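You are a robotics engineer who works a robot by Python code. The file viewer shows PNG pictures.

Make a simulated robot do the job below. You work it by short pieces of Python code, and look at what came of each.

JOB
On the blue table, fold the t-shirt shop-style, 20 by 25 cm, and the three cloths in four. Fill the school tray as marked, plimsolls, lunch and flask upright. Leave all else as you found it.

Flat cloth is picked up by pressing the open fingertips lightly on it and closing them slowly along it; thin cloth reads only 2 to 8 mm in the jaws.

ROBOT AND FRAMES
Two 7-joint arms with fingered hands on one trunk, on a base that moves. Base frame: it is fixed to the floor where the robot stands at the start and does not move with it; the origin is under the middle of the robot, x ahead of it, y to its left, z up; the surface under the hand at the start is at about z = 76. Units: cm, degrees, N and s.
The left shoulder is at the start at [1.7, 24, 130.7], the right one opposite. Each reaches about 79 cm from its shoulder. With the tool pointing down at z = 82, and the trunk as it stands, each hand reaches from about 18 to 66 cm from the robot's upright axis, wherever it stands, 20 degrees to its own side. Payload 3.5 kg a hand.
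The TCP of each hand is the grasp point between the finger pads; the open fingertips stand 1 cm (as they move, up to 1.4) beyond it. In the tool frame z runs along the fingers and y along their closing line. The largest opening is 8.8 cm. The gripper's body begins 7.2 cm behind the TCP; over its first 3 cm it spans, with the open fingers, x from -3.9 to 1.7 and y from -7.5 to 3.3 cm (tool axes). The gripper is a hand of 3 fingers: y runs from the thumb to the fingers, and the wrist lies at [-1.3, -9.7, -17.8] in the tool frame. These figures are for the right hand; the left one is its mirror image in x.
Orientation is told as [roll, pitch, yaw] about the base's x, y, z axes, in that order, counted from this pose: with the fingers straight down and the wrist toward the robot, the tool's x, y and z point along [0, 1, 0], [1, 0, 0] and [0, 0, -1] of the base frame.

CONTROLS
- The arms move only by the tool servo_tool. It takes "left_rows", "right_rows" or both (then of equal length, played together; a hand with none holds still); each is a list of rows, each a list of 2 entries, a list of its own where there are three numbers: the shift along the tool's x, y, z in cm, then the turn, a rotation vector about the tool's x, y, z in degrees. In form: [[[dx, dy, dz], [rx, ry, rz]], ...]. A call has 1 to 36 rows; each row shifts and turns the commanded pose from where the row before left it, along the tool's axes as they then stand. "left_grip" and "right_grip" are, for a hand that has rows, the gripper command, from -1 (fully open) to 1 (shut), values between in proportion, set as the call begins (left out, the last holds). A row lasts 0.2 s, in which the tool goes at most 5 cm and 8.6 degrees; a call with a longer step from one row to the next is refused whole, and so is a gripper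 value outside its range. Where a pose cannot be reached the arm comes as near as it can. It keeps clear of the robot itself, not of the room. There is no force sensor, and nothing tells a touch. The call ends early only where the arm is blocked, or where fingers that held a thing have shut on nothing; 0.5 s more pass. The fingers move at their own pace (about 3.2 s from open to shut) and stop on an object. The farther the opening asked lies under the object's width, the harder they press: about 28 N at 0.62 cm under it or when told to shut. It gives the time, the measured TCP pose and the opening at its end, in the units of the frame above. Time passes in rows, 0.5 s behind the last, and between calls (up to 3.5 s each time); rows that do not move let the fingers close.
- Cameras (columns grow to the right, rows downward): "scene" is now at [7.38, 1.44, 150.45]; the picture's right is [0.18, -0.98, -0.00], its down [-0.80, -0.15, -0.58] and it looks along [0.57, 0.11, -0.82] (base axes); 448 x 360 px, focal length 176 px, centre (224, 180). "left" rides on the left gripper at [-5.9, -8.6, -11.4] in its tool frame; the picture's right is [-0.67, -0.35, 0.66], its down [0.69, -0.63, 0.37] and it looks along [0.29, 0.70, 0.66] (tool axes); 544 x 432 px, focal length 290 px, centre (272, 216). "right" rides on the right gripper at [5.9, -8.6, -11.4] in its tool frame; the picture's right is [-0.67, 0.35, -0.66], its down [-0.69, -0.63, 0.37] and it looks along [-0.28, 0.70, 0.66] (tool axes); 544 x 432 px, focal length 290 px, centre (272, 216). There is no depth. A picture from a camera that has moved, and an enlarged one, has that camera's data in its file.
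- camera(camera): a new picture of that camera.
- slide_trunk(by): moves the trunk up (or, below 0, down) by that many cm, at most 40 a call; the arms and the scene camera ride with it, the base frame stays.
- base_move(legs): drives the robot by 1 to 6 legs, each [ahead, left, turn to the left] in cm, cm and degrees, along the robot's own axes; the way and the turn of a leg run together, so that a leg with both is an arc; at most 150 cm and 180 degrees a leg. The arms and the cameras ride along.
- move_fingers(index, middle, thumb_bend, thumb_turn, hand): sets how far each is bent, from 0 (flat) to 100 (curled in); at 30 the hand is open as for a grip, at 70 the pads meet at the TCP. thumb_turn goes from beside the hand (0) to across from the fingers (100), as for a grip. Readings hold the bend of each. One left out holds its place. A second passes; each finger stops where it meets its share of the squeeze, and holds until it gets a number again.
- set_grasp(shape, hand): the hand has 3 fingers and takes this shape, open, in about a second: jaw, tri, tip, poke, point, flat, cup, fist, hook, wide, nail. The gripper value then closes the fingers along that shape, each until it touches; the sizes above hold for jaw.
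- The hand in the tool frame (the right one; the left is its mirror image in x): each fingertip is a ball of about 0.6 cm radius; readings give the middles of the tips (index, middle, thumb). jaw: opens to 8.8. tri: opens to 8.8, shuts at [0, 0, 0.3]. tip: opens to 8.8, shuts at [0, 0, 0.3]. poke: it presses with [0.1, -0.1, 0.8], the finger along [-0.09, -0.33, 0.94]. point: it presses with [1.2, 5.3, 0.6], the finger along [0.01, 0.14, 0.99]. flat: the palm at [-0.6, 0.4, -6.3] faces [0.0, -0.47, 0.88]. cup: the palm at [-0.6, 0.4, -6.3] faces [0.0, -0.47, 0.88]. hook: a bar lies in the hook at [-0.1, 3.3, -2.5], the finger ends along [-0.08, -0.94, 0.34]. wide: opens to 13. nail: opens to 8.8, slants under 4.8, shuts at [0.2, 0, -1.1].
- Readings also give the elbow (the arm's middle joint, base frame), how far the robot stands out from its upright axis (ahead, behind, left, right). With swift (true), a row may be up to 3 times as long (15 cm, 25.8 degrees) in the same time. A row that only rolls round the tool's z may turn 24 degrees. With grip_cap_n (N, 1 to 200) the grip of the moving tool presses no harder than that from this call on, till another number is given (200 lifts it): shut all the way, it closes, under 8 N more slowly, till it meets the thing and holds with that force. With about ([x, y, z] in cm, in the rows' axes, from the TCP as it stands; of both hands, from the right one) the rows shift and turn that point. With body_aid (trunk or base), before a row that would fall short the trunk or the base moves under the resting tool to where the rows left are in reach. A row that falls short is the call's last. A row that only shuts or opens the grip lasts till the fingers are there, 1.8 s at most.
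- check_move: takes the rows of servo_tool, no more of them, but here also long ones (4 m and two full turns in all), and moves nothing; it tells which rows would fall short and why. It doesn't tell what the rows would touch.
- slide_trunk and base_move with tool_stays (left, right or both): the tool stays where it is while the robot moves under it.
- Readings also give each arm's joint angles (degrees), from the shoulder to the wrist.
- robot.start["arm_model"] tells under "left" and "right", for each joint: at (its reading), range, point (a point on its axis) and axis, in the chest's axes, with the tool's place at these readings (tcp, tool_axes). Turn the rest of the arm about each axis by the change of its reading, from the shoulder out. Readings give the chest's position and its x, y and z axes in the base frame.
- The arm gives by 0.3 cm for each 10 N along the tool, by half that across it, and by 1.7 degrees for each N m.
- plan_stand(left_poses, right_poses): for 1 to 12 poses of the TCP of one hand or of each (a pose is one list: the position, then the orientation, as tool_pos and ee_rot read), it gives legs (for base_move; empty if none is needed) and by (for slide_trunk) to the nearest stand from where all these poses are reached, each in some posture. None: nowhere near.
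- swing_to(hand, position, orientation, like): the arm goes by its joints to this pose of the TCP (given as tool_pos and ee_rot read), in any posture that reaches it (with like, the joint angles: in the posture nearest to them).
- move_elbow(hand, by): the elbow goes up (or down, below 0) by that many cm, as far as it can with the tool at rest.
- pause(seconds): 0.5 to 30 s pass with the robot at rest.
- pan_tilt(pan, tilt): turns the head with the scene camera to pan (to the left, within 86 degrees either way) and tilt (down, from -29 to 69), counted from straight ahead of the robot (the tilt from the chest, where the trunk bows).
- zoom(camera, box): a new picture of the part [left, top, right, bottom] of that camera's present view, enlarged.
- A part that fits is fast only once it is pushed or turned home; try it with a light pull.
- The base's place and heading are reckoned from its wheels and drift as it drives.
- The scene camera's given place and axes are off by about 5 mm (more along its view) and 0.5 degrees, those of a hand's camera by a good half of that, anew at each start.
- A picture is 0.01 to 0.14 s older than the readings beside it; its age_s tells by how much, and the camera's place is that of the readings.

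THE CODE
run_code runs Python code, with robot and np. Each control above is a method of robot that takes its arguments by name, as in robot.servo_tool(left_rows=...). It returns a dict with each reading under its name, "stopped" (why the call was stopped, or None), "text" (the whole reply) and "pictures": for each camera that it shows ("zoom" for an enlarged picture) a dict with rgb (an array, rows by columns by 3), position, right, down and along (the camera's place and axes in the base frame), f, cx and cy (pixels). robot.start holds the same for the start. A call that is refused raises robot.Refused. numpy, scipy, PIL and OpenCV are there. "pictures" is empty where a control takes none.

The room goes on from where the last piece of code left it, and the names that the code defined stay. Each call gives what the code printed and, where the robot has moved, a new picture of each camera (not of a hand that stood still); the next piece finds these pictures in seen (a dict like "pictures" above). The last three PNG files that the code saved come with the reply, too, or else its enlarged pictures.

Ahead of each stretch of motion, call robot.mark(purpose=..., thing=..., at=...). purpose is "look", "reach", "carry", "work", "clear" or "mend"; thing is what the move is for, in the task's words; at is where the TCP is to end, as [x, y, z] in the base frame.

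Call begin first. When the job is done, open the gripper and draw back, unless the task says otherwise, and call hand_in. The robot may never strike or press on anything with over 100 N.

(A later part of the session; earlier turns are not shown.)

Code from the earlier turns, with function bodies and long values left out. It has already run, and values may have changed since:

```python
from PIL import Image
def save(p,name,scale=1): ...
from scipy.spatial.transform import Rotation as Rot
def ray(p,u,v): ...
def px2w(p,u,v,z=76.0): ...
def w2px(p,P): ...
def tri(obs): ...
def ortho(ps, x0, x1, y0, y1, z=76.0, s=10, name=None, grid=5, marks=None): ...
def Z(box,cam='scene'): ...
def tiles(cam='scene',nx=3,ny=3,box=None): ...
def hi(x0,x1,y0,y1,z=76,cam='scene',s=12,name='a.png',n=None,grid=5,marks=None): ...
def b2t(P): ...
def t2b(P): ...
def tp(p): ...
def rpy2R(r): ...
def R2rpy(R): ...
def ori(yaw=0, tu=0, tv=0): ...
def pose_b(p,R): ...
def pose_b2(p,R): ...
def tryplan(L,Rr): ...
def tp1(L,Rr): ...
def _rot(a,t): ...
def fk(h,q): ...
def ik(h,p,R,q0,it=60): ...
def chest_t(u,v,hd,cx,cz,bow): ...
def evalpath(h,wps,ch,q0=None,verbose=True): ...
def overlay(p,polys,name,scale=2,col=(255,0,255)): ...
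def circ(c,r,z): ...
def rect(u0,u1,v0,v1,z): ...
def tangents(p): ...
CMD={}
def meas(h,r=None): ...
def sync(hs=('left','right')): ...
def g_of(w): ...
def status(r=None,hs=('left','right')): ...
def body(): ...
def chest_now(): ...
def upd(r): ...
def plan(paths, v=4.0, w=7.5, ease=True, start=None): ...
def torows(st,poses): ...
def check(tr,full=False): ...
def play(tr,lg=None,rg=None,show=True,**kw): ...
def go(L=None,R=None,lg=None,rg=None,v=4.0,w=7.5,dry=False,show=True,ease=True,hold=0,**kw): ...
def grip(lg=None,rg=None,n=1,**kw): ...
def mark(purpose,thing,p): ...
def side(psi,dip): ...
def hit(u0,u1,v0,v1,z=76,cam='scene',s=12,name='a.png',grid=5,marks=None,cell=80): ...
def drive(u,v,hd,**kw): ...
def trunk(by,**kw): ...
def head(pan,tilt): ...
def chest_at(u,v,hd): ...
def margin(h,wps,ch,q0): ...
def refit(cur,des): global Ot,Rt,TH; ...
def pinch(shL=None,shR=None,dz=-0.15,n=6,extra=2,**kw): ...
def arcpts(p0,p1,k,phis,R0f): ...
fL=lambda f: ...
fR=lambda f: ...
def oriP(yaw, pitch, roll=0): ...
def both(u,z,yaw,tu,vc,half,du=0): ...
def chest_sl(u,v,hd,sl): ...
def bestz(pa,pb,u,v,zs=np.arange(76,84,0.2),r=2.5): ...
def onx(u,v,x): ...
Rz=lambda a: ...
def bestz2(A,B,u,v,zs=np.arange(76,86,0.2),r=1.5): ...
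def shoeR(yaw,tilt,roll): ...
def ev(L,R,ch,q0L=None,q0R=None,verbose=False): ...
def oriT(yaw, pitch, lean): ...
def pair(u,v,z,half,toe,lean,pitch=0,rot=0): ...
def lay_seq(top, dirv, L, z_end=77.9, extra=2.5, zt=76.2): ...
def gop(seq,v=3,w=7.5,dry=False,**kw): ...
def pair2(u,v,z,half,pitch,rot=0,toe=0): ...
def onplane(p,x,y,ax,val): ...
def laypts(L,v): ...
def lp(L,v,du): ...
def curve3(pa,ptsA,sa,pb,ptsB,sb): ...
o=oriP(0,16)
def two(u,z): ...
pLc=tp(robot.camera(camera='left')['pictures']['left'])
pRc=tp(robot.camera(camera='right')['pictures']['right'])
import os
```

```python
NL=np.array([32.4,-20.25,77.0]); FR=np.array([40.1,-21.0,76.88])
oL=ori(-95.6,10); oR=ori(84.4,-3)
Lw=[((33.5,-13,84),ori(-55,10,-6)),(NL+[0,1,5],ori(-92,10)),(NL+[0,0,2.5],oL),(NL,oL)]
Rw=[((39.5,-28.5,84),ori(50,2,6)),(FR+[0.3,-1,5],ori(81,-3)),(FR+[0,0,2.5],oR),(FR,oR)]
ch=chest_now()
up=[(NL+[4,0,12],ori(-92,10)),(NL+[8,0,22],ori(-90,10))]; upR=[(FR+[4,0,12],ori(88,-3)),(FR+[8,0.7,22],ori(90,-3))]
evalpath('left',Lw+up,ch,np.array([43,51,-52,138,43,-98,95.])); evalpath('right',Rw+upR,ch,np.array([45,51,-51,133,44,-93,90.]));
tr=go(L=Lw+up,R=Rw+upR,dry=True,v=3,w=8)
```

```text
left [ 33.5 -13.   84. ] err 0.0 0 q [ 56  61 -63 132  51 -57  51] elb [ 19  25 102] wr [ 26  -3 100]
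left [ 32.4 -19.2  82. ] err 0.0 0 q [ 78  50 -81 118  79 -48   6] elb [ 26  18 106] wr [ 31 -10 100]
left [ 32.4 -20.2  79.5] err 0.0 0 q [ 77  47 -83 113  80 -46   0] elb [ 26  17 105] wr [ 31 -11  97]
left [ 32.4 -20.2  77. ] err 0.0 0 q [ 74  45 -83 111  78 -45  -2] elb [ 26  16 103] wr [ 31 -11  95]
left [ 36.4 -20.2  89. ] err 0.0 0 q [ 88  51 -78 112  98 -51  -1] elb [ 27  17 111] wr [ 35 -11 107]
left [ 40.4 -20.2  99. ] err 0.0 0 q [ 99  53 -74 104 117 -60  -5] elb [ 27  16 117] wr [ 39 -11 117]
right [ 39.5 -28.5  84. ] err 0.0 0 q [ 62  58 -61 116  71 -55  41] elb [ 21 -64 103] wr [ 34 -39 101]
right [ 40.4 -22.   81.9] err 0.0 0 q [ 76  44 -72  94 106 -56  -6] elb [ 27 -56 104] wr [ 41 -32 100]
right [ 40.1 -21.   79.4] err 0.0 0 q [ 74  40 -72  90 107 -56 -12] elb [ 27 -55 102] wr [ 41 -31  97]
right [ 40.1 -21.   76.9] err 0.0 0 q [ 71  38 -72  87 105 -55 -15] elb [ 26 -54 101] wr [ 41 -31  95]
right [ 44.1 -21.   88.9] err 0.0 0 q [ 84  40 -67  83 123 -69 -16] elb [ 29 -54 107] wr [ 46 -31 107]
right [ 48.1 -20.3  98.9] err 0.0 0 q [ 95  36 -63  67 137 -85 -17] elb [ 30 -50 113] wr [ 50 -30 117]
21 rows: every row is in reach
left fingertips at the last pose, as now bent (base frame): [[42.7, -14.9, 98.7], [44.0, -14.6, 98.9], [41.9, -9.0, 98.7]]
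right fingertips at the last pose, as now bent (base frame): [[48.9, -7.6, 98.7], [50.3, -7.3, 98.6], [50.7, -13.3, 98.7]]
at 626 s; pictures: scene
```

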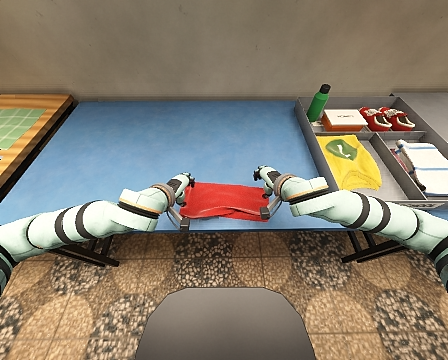

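```python
mark('reach','red cloth',NL)
go(L=Lw,R=Rw,lg=g_of(5.0),rg=g_of(5.0),v=[3,3,2,1.1],w=8)
z2=robot.zoom(camera='right',box=[100,150,400,420])['pictures']['zoom']; save(z2,'a.png',1.6)
z3=robot.zoom(camera='left',box=[144,150,444,420])['pictures']['zoom']; save(z3,'b.png',1.6)
z1=robot.zoom(camera='scene',box=[165,130,285,230])['pictures']['zoom']; save(z1,'c.png',2.2)
```

```text
left p [ 32.37 -20.4   77.16] dev [-0.03 -0.15  0.16] rdev 0.3 w 4.97 q [ 70  44 -78 111  78 -49  -2] elb [ 25  17 102]
    tips [[31.66, -23.35, 76.71], [33.02, -23.56, 76.94], [32.73, -17.25, 76.96]] bend [48.0, 47.0, 47.0, 100.0]
right p [ 40.1  -20.97  77.1 ] dev [0.   0.03 0.22] rdev 0.4 w 5.02 q [ 66  36 -64  88 102 -62 -13] elb [ 25 -54  98]
    tips [[39.93, -17.93, 76.88], [41.25, -17.95, 76.75], [39.74, -24.17, 76.78]] bend [48.0, 48.0, 47.0, 100.0]
at 630 s; pictures: scene, right, left, a.png, b.png, c.png
```

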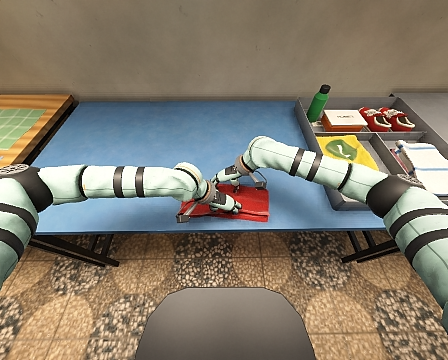

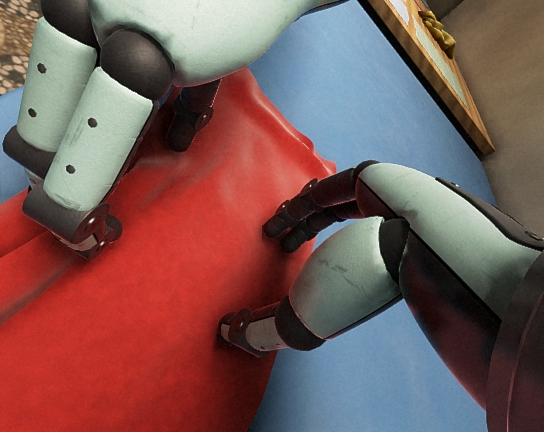

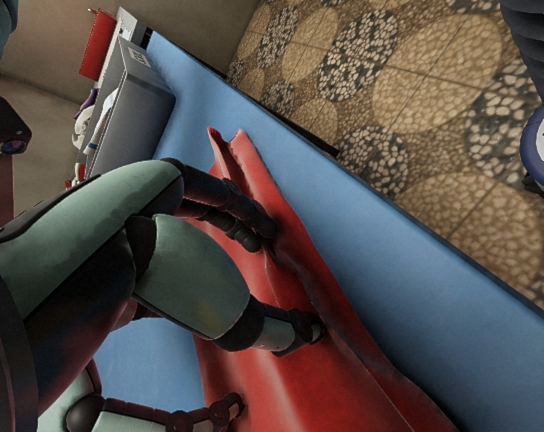

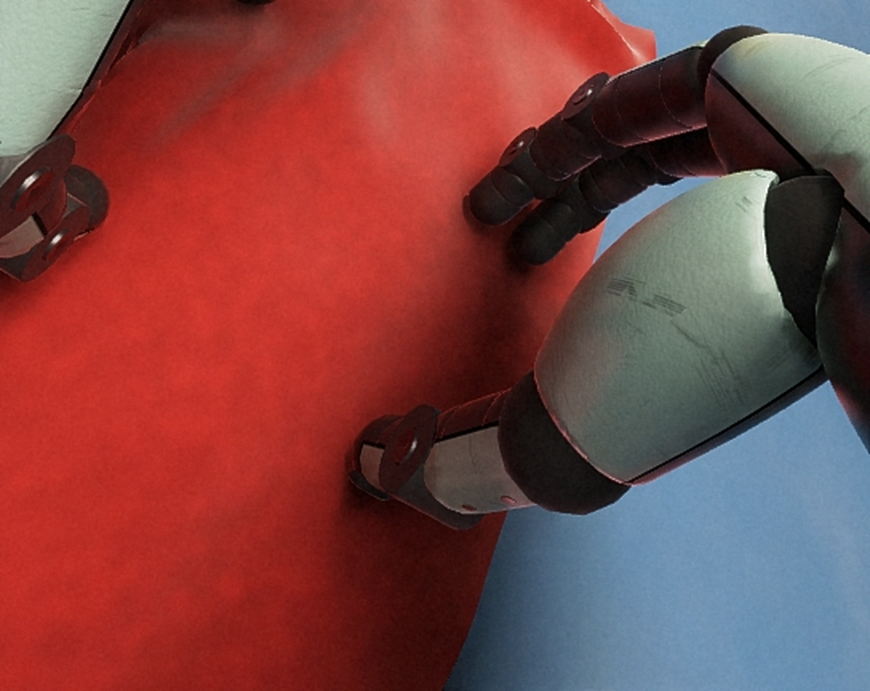

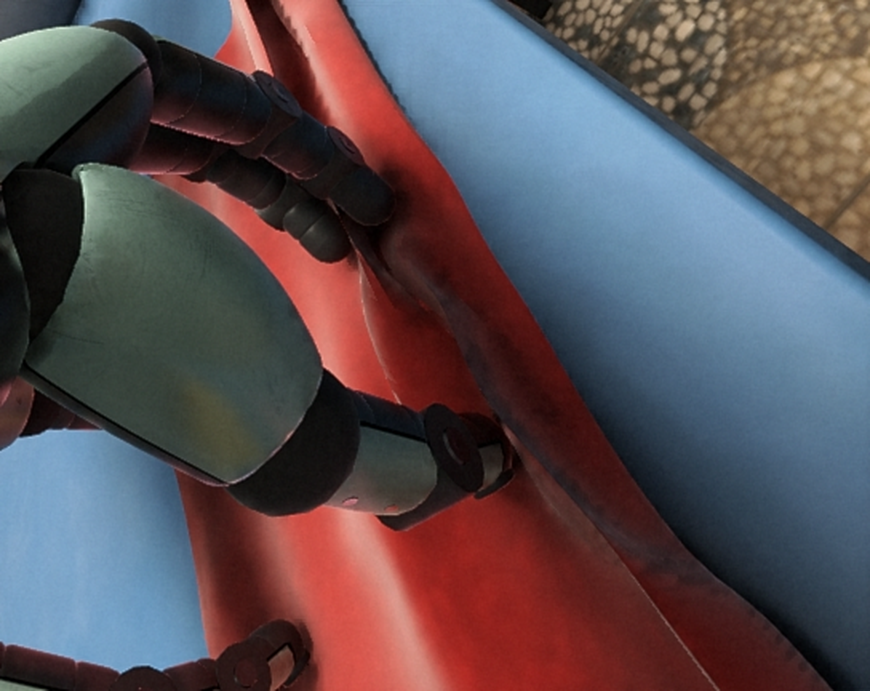

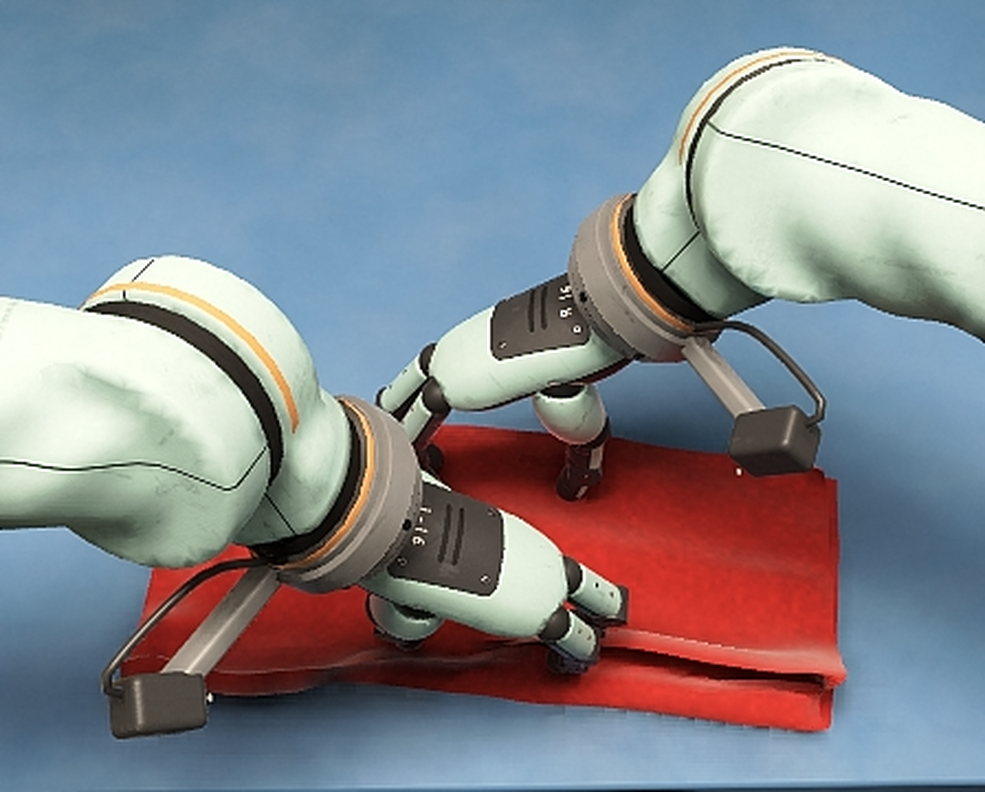

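```python
play({'left':[(NL+[0,0,-0.08],oL)]*6,'right':[(FR+[0,0,-0.04],oR)]*6},lg=g_of(1.6),rg=g_of(1.6))
z2=robot.zoom(camera='right',box=[60,100,400,420])['pictures']['zoom']; save(z2,'a.png',1.6)
z3=robot.zoom(camera='left',box=[144,120,444,420])['pictures']['zoom']; save(z3,'b.png',1.6)
z1=robot.zoom(camera='scene',box=[165,130,285,230])['pictures']['zoom']; save(z1,'c.png',2.2)
```

```text
left p [ 32.44 -20.43  77.09] dev [ 0.04 -0.18  0.17] rdev 0.2 w 0.7 q [ 70  44 -78 111  78 -49  -2] elb [ 25  17 101]
    tips [[31.88, -21.04, 76.72], [33.29, -21.33, 76.93], [32.58, -19.62, 76.83]] bend [70.0, 68.0, 67.0, 100.0]
right p [ 40.15 -20.98  77.01] dev [0.05 0.02 0.17] rdev 0.1 w 1.05 q [ 66  36 -64  88 102 -62 -13] elb [ 25 -54  98]
    tips [[39.73, -20.12, 76.71], [41.15, -20.22, 76.84], [39.96, -21.83, 76.81]] bend [69.0, 69.0, 65.0, 100.0]
at 632 s; pictures: scene, right, left, a.png, b.png, c.png
```

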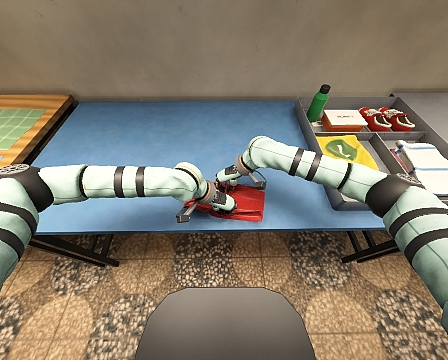

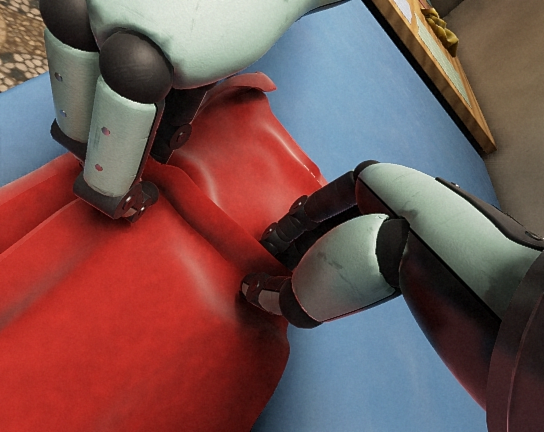

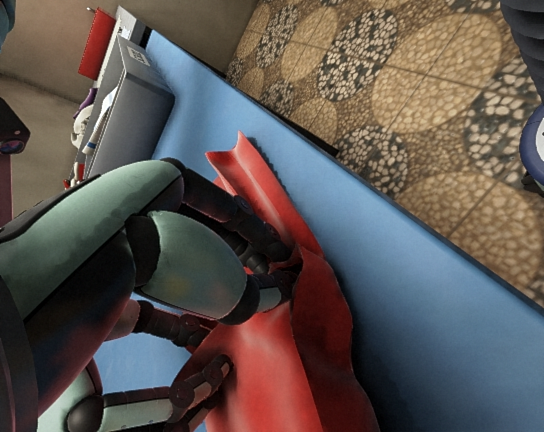

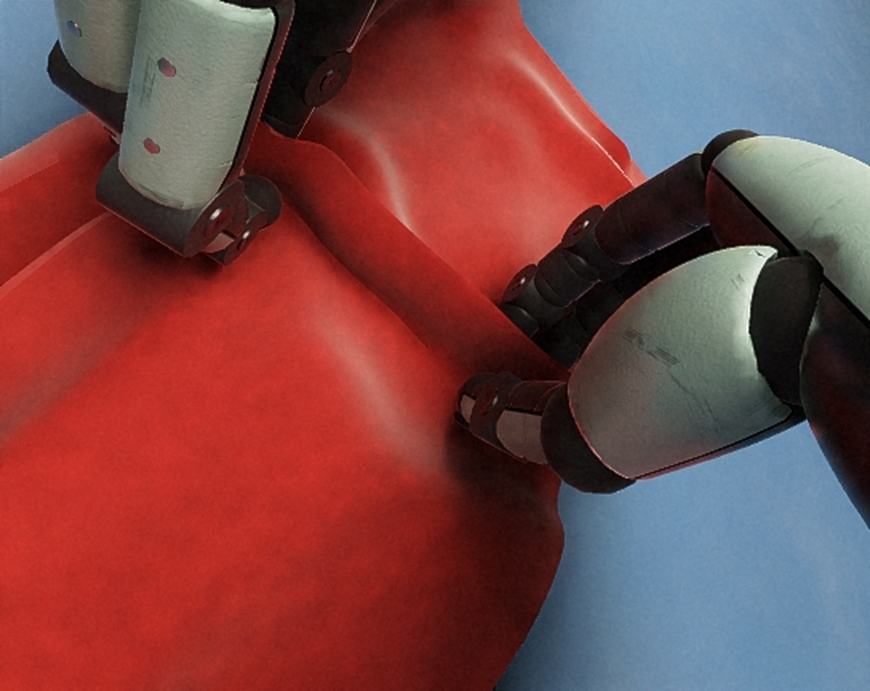

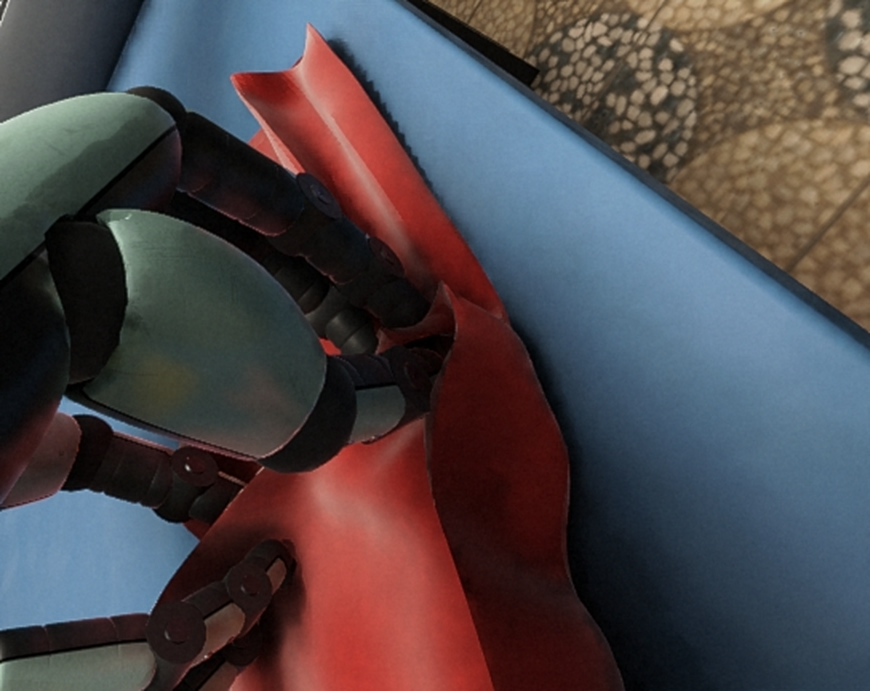

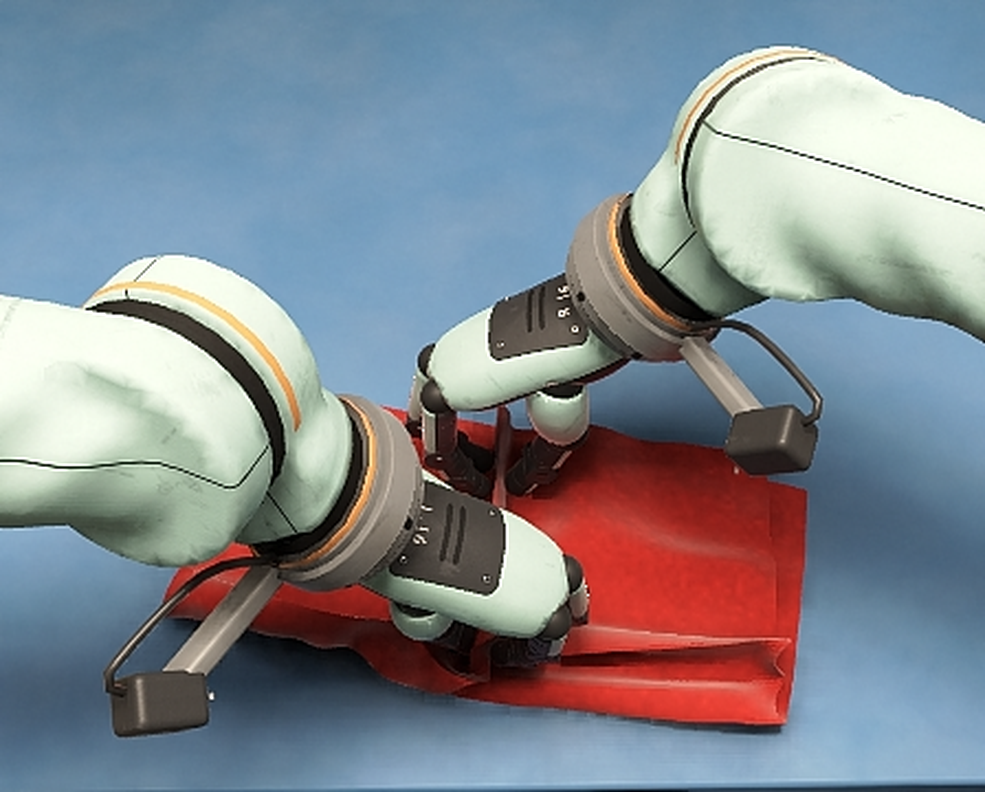

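```python
z1=robot.zoom(camera='scene',box=[205,170,275,226])['pictures']['zoom']; save(z1,'c.png',2.4)
z2=robot.zoom(camera='right',box=[180,50,360,230])['pictures']['zoom']; save(z2,'a.png',2)
z3=robot.zoom(camera='left',box=[200,230,390,432])['pictures']['zoom']; save(z3,'b.png',2)
```

```text
at 632 s; pictures: c.png, a.png, b.png
```

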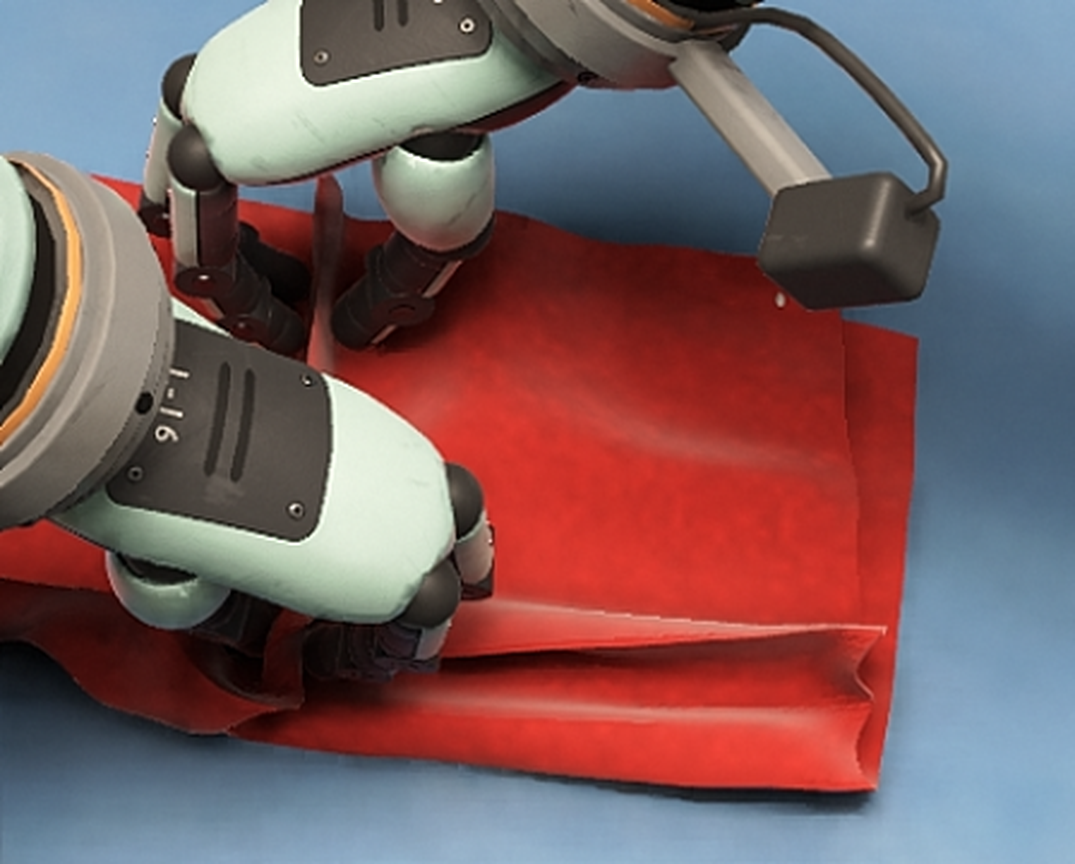

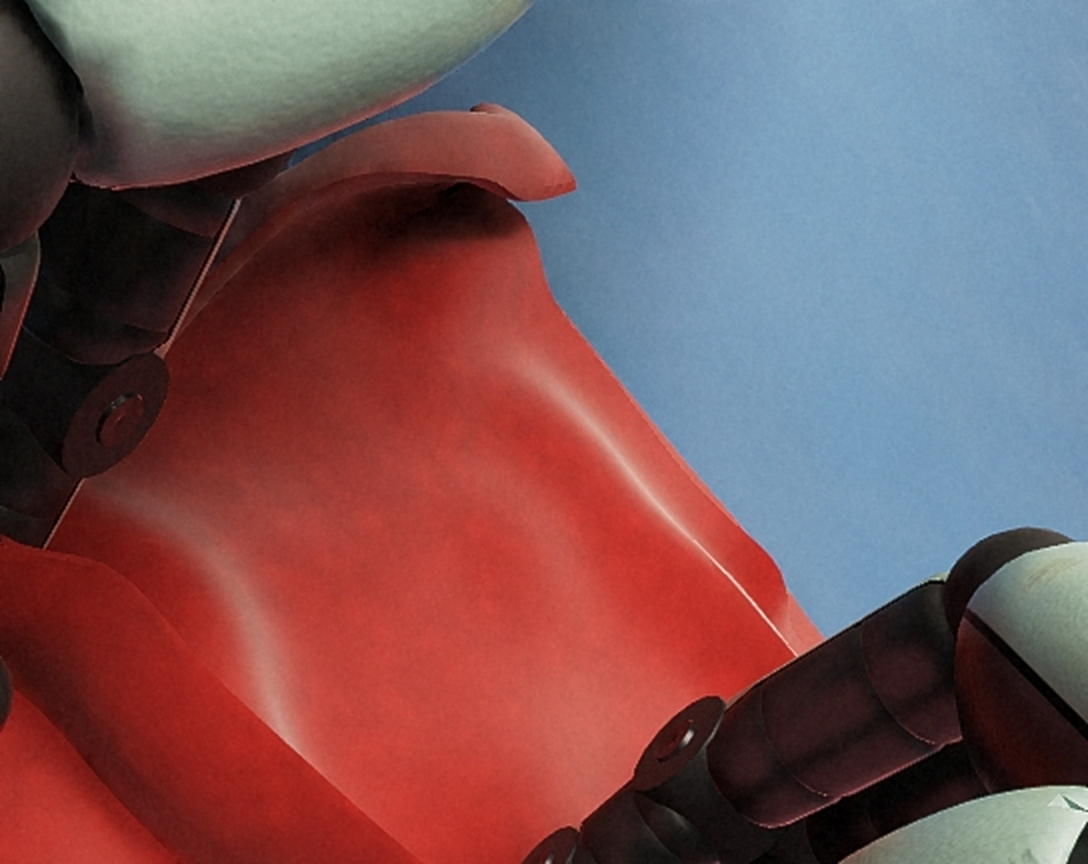

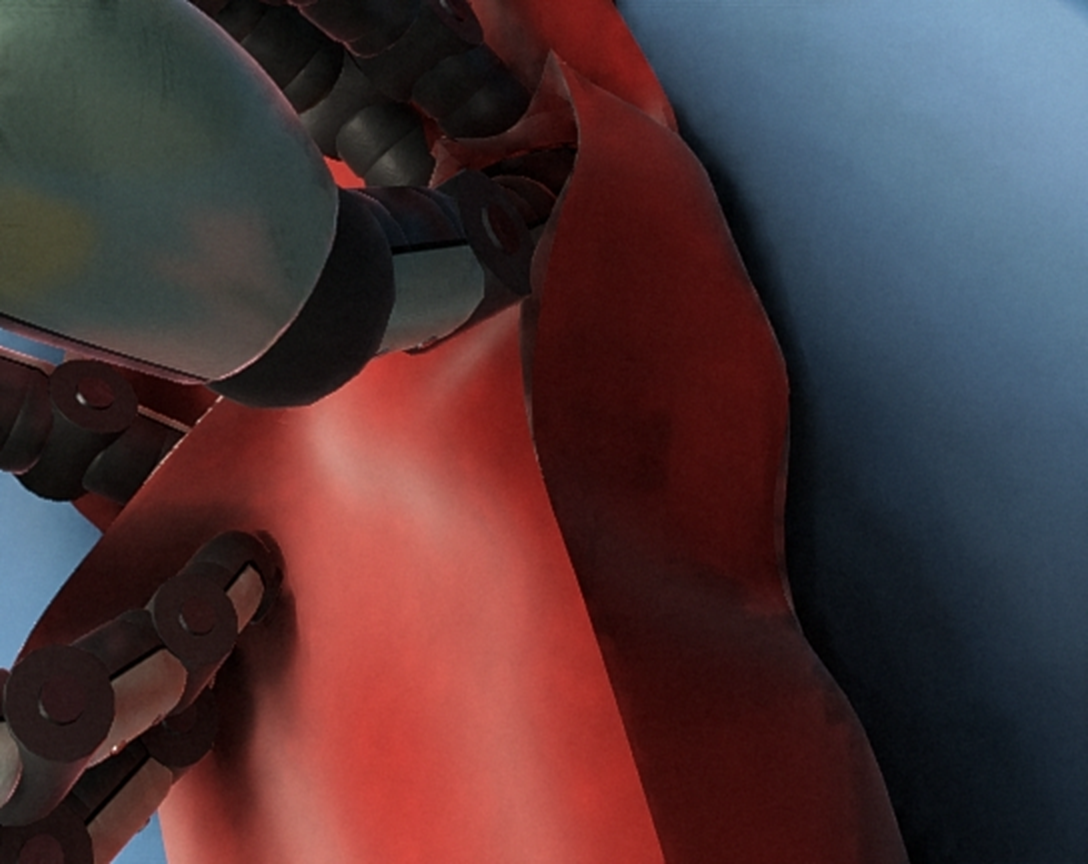

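```python
play({'left':[(NL+[0,0,0.0],oL)]*4,'right':[(FR+[0,0,0.03],oR)]*4},lg=1,rg=1)
mark('work','red cloth',NL+[3,0,8])
go(L=[(NL+[0.3,0,3],oL),(NL+[2.5,0,8],ori(-94,10))],R=[(FR+[0.4,0,3.1],oR),(FR+[2.6,0.2,8.1],ori(86,-3))],v=[1.3,2])
z1=robot.zoom(camera='scene',box=[175,130,275,230])['pictures']['zoom']; save(z1,'c.png',2.2)
```

```text
left p [ 32.44 -20.38  77.16] dev [ 0.04 -0.13  0.16] rdev 0.2 w 0.0 q [ 70  44 -78 111  78 -49  -2] elb [ 25  17 102]
    tips [[31.88, -20.99, 76.79], [33.49, -20.57, 77.3], [32.54, -19.92, 77.04]] bend [70.0, 72.0, 70.0, 100.0]
right p [ 40.12 -21.02  77.03] dev [ 0.02 -0.02  0.12] rdev 0.1 w 0.3 q [ 66  36 -64  88 102 -62 -13] elb [ 25 -54  98]
    tips [[39.68, -20.53, 76.7], [40.89, -20.45, 76.84], [40.04, -21.62, 76.91]] bend [70.0, 70.0, 68.0, 100.0]
left p [ 34.96 -20.39  85.  ] dev [ 0.06 -0.14  0.  ] rdev 0.3 w 0.0 q [ 80  48 -75 113  91 -54  -1] elb [ 27  17 107]
    tips [[34.42, -21.02, 84.63], [36.01, -20.56, 85.14], [35.06, -19.93, 84.88]] bend [70.0, 72.0, 70.0, 100.0]
right p [ 42.72 -20.83  85.  ] dev [ 0.02 -0.03  0.02] rdev 0.3 w 0.16 q [ 75  38 -61  87 112 -71 -10] elb [ 27 -54 103]
    tips [[42.26, -20.35, 84.67], [43.75, -20.42, 84.74], [42.55, -21.54, 84.88]] bend [70.0, 70.0, 68.0, 100.0]
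at 636 s; pictures: scene, right, left, c.png
```

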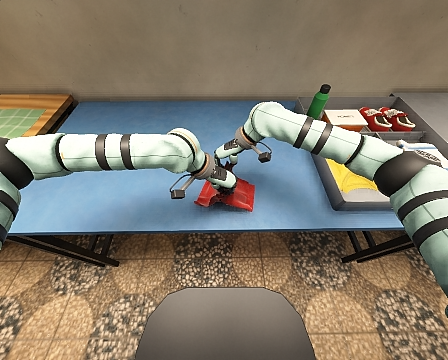

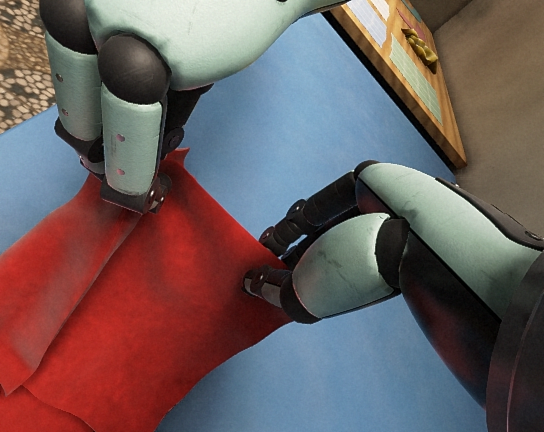

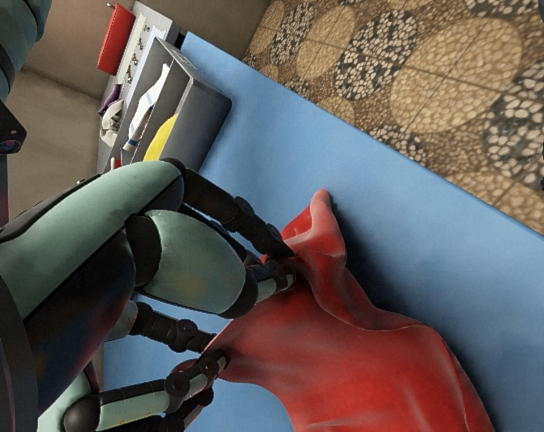

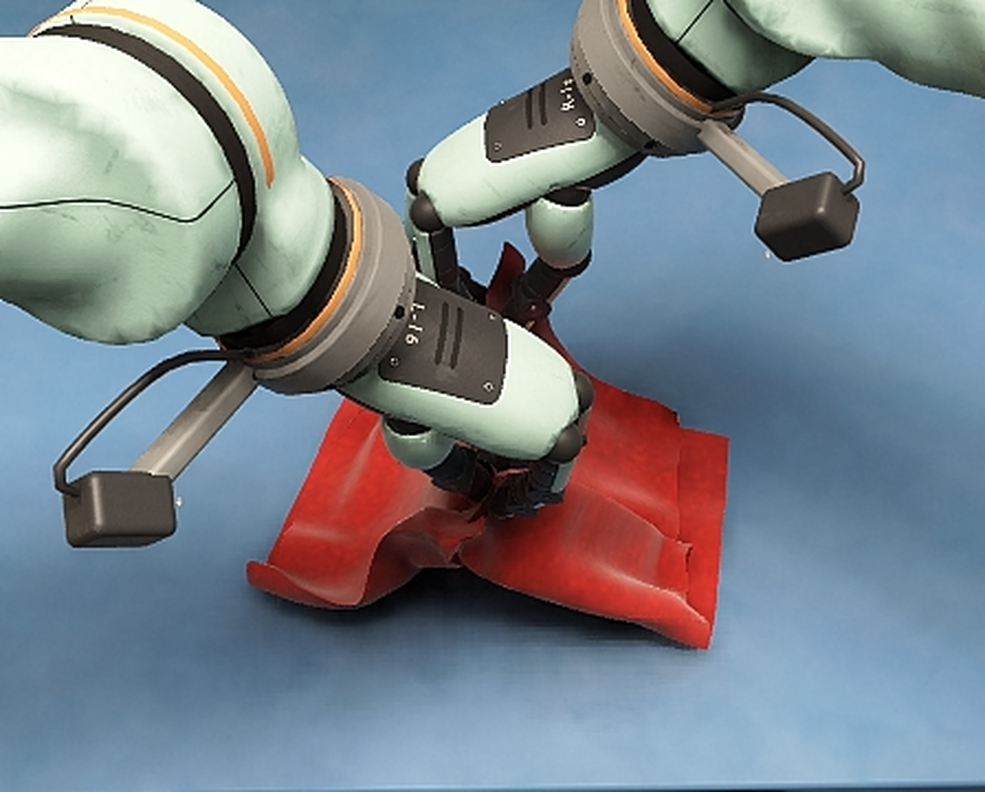

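```python
body()
B0=np.array([-8.4,-20.0,0]); B1=np.array([3,-68.5,0]); Q=Rz(4.2)
def pre(p,R_): return (B0+Q@(np.array(p,float)-B1),Q@R_)
cL=pre((48.3,-98,101),ori(-90,10)); cR=pre((56.05,-98,101),ori(90,-3))
print(cL[0],cR[0])
Lw=[((37,-21.5,93),ori(-92,10)),((39,-32,100),ori(-89,10)),cL]
Rw=[((44.75,-21.75,93),ori(88,-3)),((46.75,-31.85,100),ori(91,-3)),cR]
evalpath('left',Lw,ch,np.array([80,48,-75,113,91,-54,-1.])); evalpath('right',Rw,ch,np.array([75,38,-61,87,112,-71,-10.]));
ch2=chest_sl(3,-68.5,-4,-19)
def tl(t): return Rot.from_euler('x',-t,degrees=True).as_matrix()
pl=[((48.3,-102,95),0),((48.3,-96,90),15),((48.3,-90,85),30),((48.3,-87,82.5),38)]
evalpath('left',[(p,tl(t)@ori(-90,10)) for p,t in pl],ch2,np.array([102,2,-68,56,110,-54,-2.]))
evalpath('right',[(np.array(p)+[7.75,0,0],tl(t)@ori(90,-3)) for p,t in pl],ch2,np.array([67,57,-30,67,147,-117,-32.]))
print((tl(30)@ori(-90,10))[:,2])
tr=go(L=Lw,R=Rw,dry=True,v=3)
```

```text
base(t) [ -8.4 -20. ] hd 0.2 chest [ -5.6 -20.3 111.3] bow 10.7 trunk [-19.1, 26.3] out [58.0, 26.0, 43.0, 40.0] head [-0.1, 45.1] t 636.1
[ 38.93887263 -46.10308675 101.        ] [ 46.66805983 -45.53549072 101.        ]
left [ 37.  -21.5  93. ] err 0.0 0 q [ 89  49 -72 111 103 -59   1] elb [ 28  16 112] wr [ 35 -12 111]
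left [ 39 -32 100] err 0.0 0 q [103  32 -71  93 109 -64   9] elb [ 30   6 116] wr [ 37 -22 118]
left [ 38.9 -46.1 101. ] err 0.0 0 q [112   5 -71  60 110 -65   8] elb [ 28  -9 117] wr [ 36 -37 119]
right [ 44.8 -21.8  93. ] err 0.0 0 q [ 83  40 -58  82 124 -80 -11] elb [ 29 -54 107] wr [ 47 -31 111]
right [ 46.8 -31.8 100. ] err 0.0 0 q [ 85  51 -53  78 142 -96 -17] elb [ 27 -58 111] wr [ 49 -42 118]
right [ 46.7 -45.5 101. ] err 0.0 0 q [  81   63  -48   71  156 -112  -27] elb [ 23 -64 112] wr [ 50 -55 119]
left [  48.3 -102.    95. ] err 0.0 0 q [110  -8 -73  42 108 -60  -2] elb [ 37 -65 113] wr [ 46 -92 113]
left [ 48.3 -96.   90. ] err 0.0 0 q [ 97  13 -82  77  82 -33  12] elb [ 42 -54 110] wr [ 46 -82 105]
left [ 48.3 -90.   85. ] err 0.0 0 q [ 79  25 -81  89  52 -14  18] elb [ 42 -45 102] wr [ 46 -73  96]
left [ 48.3 -87.   82.5] err 0.0 0 q [ 70  28 -80  90  44  -1  12] elb [ 40 -42  99] wr [ 46 -68  91]
right [  56. -102.   95.] err 0.0 0 q [  66   59  -32   68  148 -121  -29] elb [  30 -114  106] wr [  58 -112  113]
right [ 56. -96.  90.] err 0.0 0 q [  67   52  -40   79  129 -114  -20] elb [  32 -112  105] wr [  58 -101  110]
right [ 56. -90.  85.] err 0.0 0 q [  72   42  -51   79  115 -114   -8] elb [  35 -107  103] wr [ 58 -90 105]
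right [ 56.  -87.   82.5] err 0.0 0 q [  75   35  -58   75  109 -115   -3] elb [  37 -103  103] wr [ 58 -84 102]
[ 0.17364818 -0.49240388 -0.85286853]
13 rows: every row is in reach
left fingertips at the last pose, as now bent (base frame): [[46.2, -38.4, 100.7], [47.5, -37.3, 101.2], [46.3, -37.2, 101.0]]
right fingertips at the last pose, as now bent (base frame): [[53.2, -35.0, 100.8], [54.8, -34.6, 100.8], [54.0, -36.1, 100.9]]
at 636 s; pictures: scene
```

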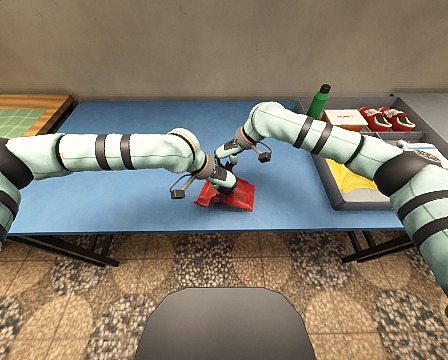

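```python
mark('carry','red cloth',cL[0])
go(L=Lw,R=Rw,v=[2.4,3,3.2])
z1=robot.zoom(camera='scene',box=[270,100,400,220])['pictures']['zoom']; save(z1,'c.png',2.2)
pLc=tp(robot.camera(camera='left')['pictures']['left']); pRc=tp(robot.camera(camera='right')['pictures']['right'])
save(pLc,'a.png',1.8); save(pRc,'b.png',1.8)
```

```text
left p [ 39.06 -46.29 101.03] dev [ 0.12 -0.18  0.03] rdev 0.3 w 0.0 q [113   5 -71  60 110 -65   8] elb [ 28  -9 117]
    tips [[38.55, -47.01, 100.65], [39.74, -46.42, 100.92], [38.88, -46.01, 100.86]] bend [69.0, 71.0, 70.0, 100.0]
right p [ 46.77 -45.66 100.99] dev [ 0.1  -0.12 -0.01] rdev 0.2 w 0.11 q [  82   64  -50   72  157 -111  -28] elb [ 23 -64 113]
    tips [[46.23, -45.05, 100.76], [47.3, -45.21, 100.61], [46.68, -46.34, 100.87]] bend [70.0, 70.0, 68.0, 100.0]
at 640 s; pictures: scene, right, left, c.png, a.png, b.png
```

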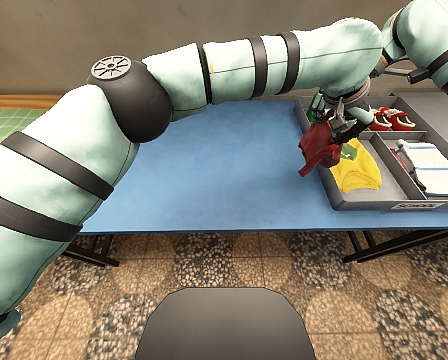

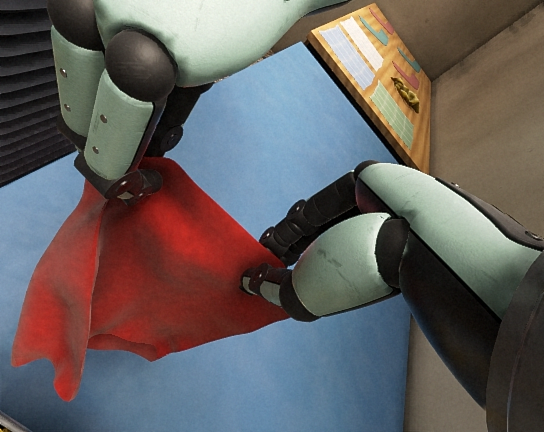

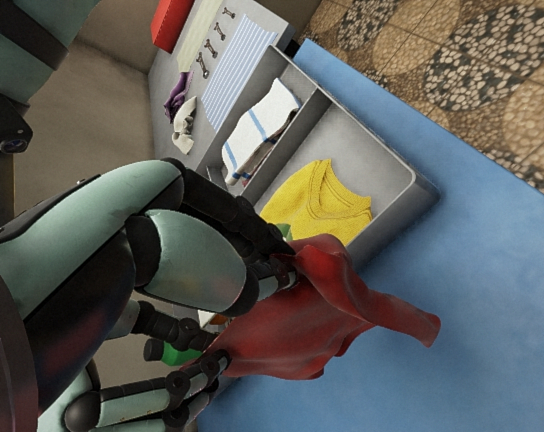

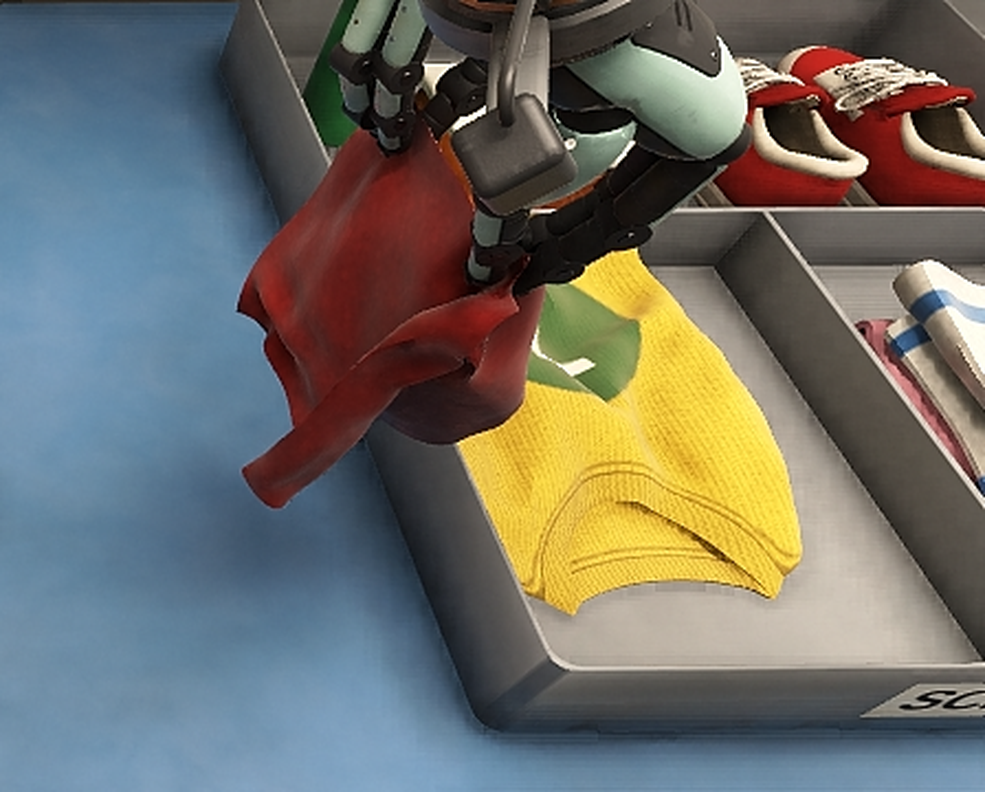

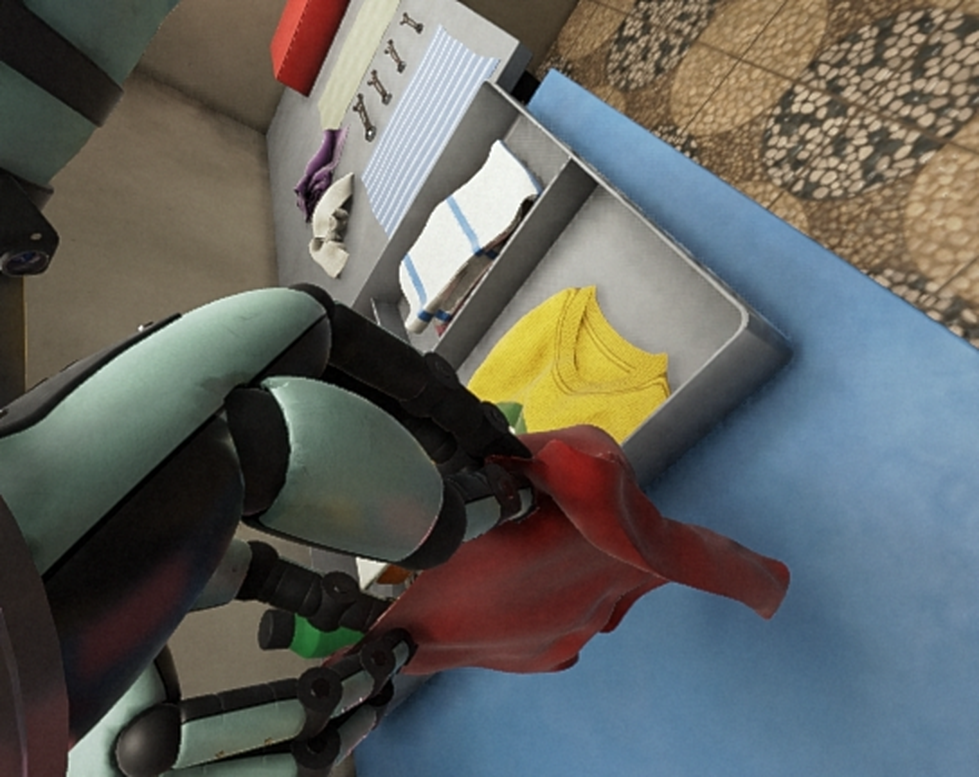

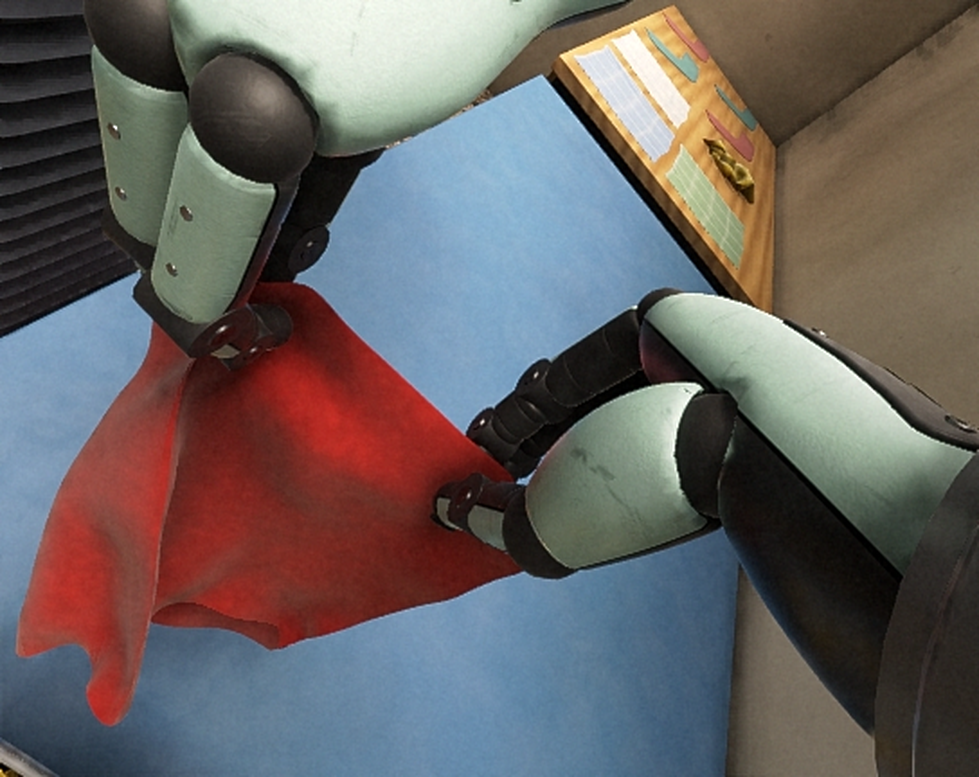

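```python
c=tp(z1)
print('L nose end a',tri([(c,243/2.2,470/2.2),(pLc,768/1.8,617/1.8)]))
print('L nose end b',tri([(c,278/2.2,506/2.2),(pLc,788/1.8,568/1.8)]))
print('L far corner',tri([(c,238/2.2,310/2.2),(pLc,570/1.8,668/1.8)]))
print('L lower corner',tri([(c,264/2.2,346/2.2),(pLc,607/1.8,631/1.8)]))
for nm,(x,y) in (('R nose',(20,655)),('R pleat',(105,722)),('R far',(275,648))):
    o,d=ray(pRc,x/1.8,y/1.8); d/=np.linalg.norm(d)
    print(nm)
    for t in np.arange(16,32,2.5):
        X=o+d*t; print('  ',np.round(X,1),'dist to pinches %.1f %.1f'%(np.linalg.norm(X-CMD['left'][0]),np.linalg.norm(X-CMD['right'][0])),np.round(w2px(c,X[None])[0]*2.2))
zr=robot.zoom(camera='right',box=[0,140,330,420])['pictures']['zoom']; save(zr,'a.png',2)
zl=robot.zoom(camera='left',box=[190,210,460,410])['pictures']['zoom']; save(zl,'b.png',2)
zs=robot.zoom(camera='scene',box=[290,115,360,185])['pictures']['zoom']; save(zs,'c.png',2.2)
```

```text
L nose end a (array([ 39.8562997 , -42.42930589,  88.32701574]), [0.1359628430082103, 0.13596284300820208])
L nose end b (array([ 38.00239394, -43.52865043,  88.21858572]), [0.07724564598118394, 0.07724564598117542])
L far corner (array([ 52.62700248, -46.01923094,  85.60077239]), [0.00654320438552417, 0.006543204385526936])
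L lower corner (array([ 48.04433664, -45.76700548,  87.44083986]), [0.2546910954859769, 0.25469109548597524])
R nose
   [ 41.6 -53.9  96.7] dist to pinches 9.3 10.7 [597. 310.]
   [ 41.5 -53.8  94.2] dist to pinches 10.6 11.9 [559. 354.]
   [ 41.4 -53.7  91.7] dist to pinches 12.3 13.5 [525. 395.]
   [ 41.3 -53.6  89.2] dist to pinches 14.2 15.3 [493. 433.]
   [ 41.2 -53.5  86.7] dist to pinches 16.3 17.2 [464. 468.]
   [ 41.1 -53.4  84.2] dist to pinches 18.4 19.3 [437. 501.]
   [ 41.1 -53.3  81.7] dist to pinches 20.7 21.5 [411. 531.]
R pleat
   [ 43.8 -54.   96.8] dist to pinches 10.2 9.9 [577. 268.]
   [ 44.1 -53.9  94.3] dist to pinches 11.5 11.0 [539. 307.]
   [ 44.4 -53.9  91.8] dist to pinches 13.2 12.6 [504. 342.]
   [ 44.7 -53.8  89.3] dist to pinches 15.1 14.4 [472. 375.]
   [ 44.9 -53.7  86.9] dist to pinches 17.1 16.4 [442. 405.]
   [ 45.2 -53.6  84.4] dist to pinches 19.3 18.5 [414. 433.]
   [ 45.5 -53.5  81.9] dist to pinches 21.5 20.7 [389. 459.]
R far
   [ 45.8 -51.1  97.5] dist to pinches 9.1 6.6 [497. 222.]
   [ 46.3 -50.5  95.1] dist to pinches 10.4 7.7 [451. 256.]
   [ 46.9 -50.   92.8] dist to pinches 12.1 9.4 [409. 287.]
   [ 47.5 -49.4  90.4] dist to pinches 14.0 11.3 [370. 315.]
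   [ 48.1 -48.9  88. ] dist to pinches 16.1 13.5 [335. 341.]
   [ 48.6 -48.3  85.7] dist to pinches 18.3 15.7 [302. 365.]
   [ 49.2 -47.8  83.3] dist to pinches 20.6 18.0 [272. 388.]
at 642 s; pictures: a.png, b.png, c.png
```

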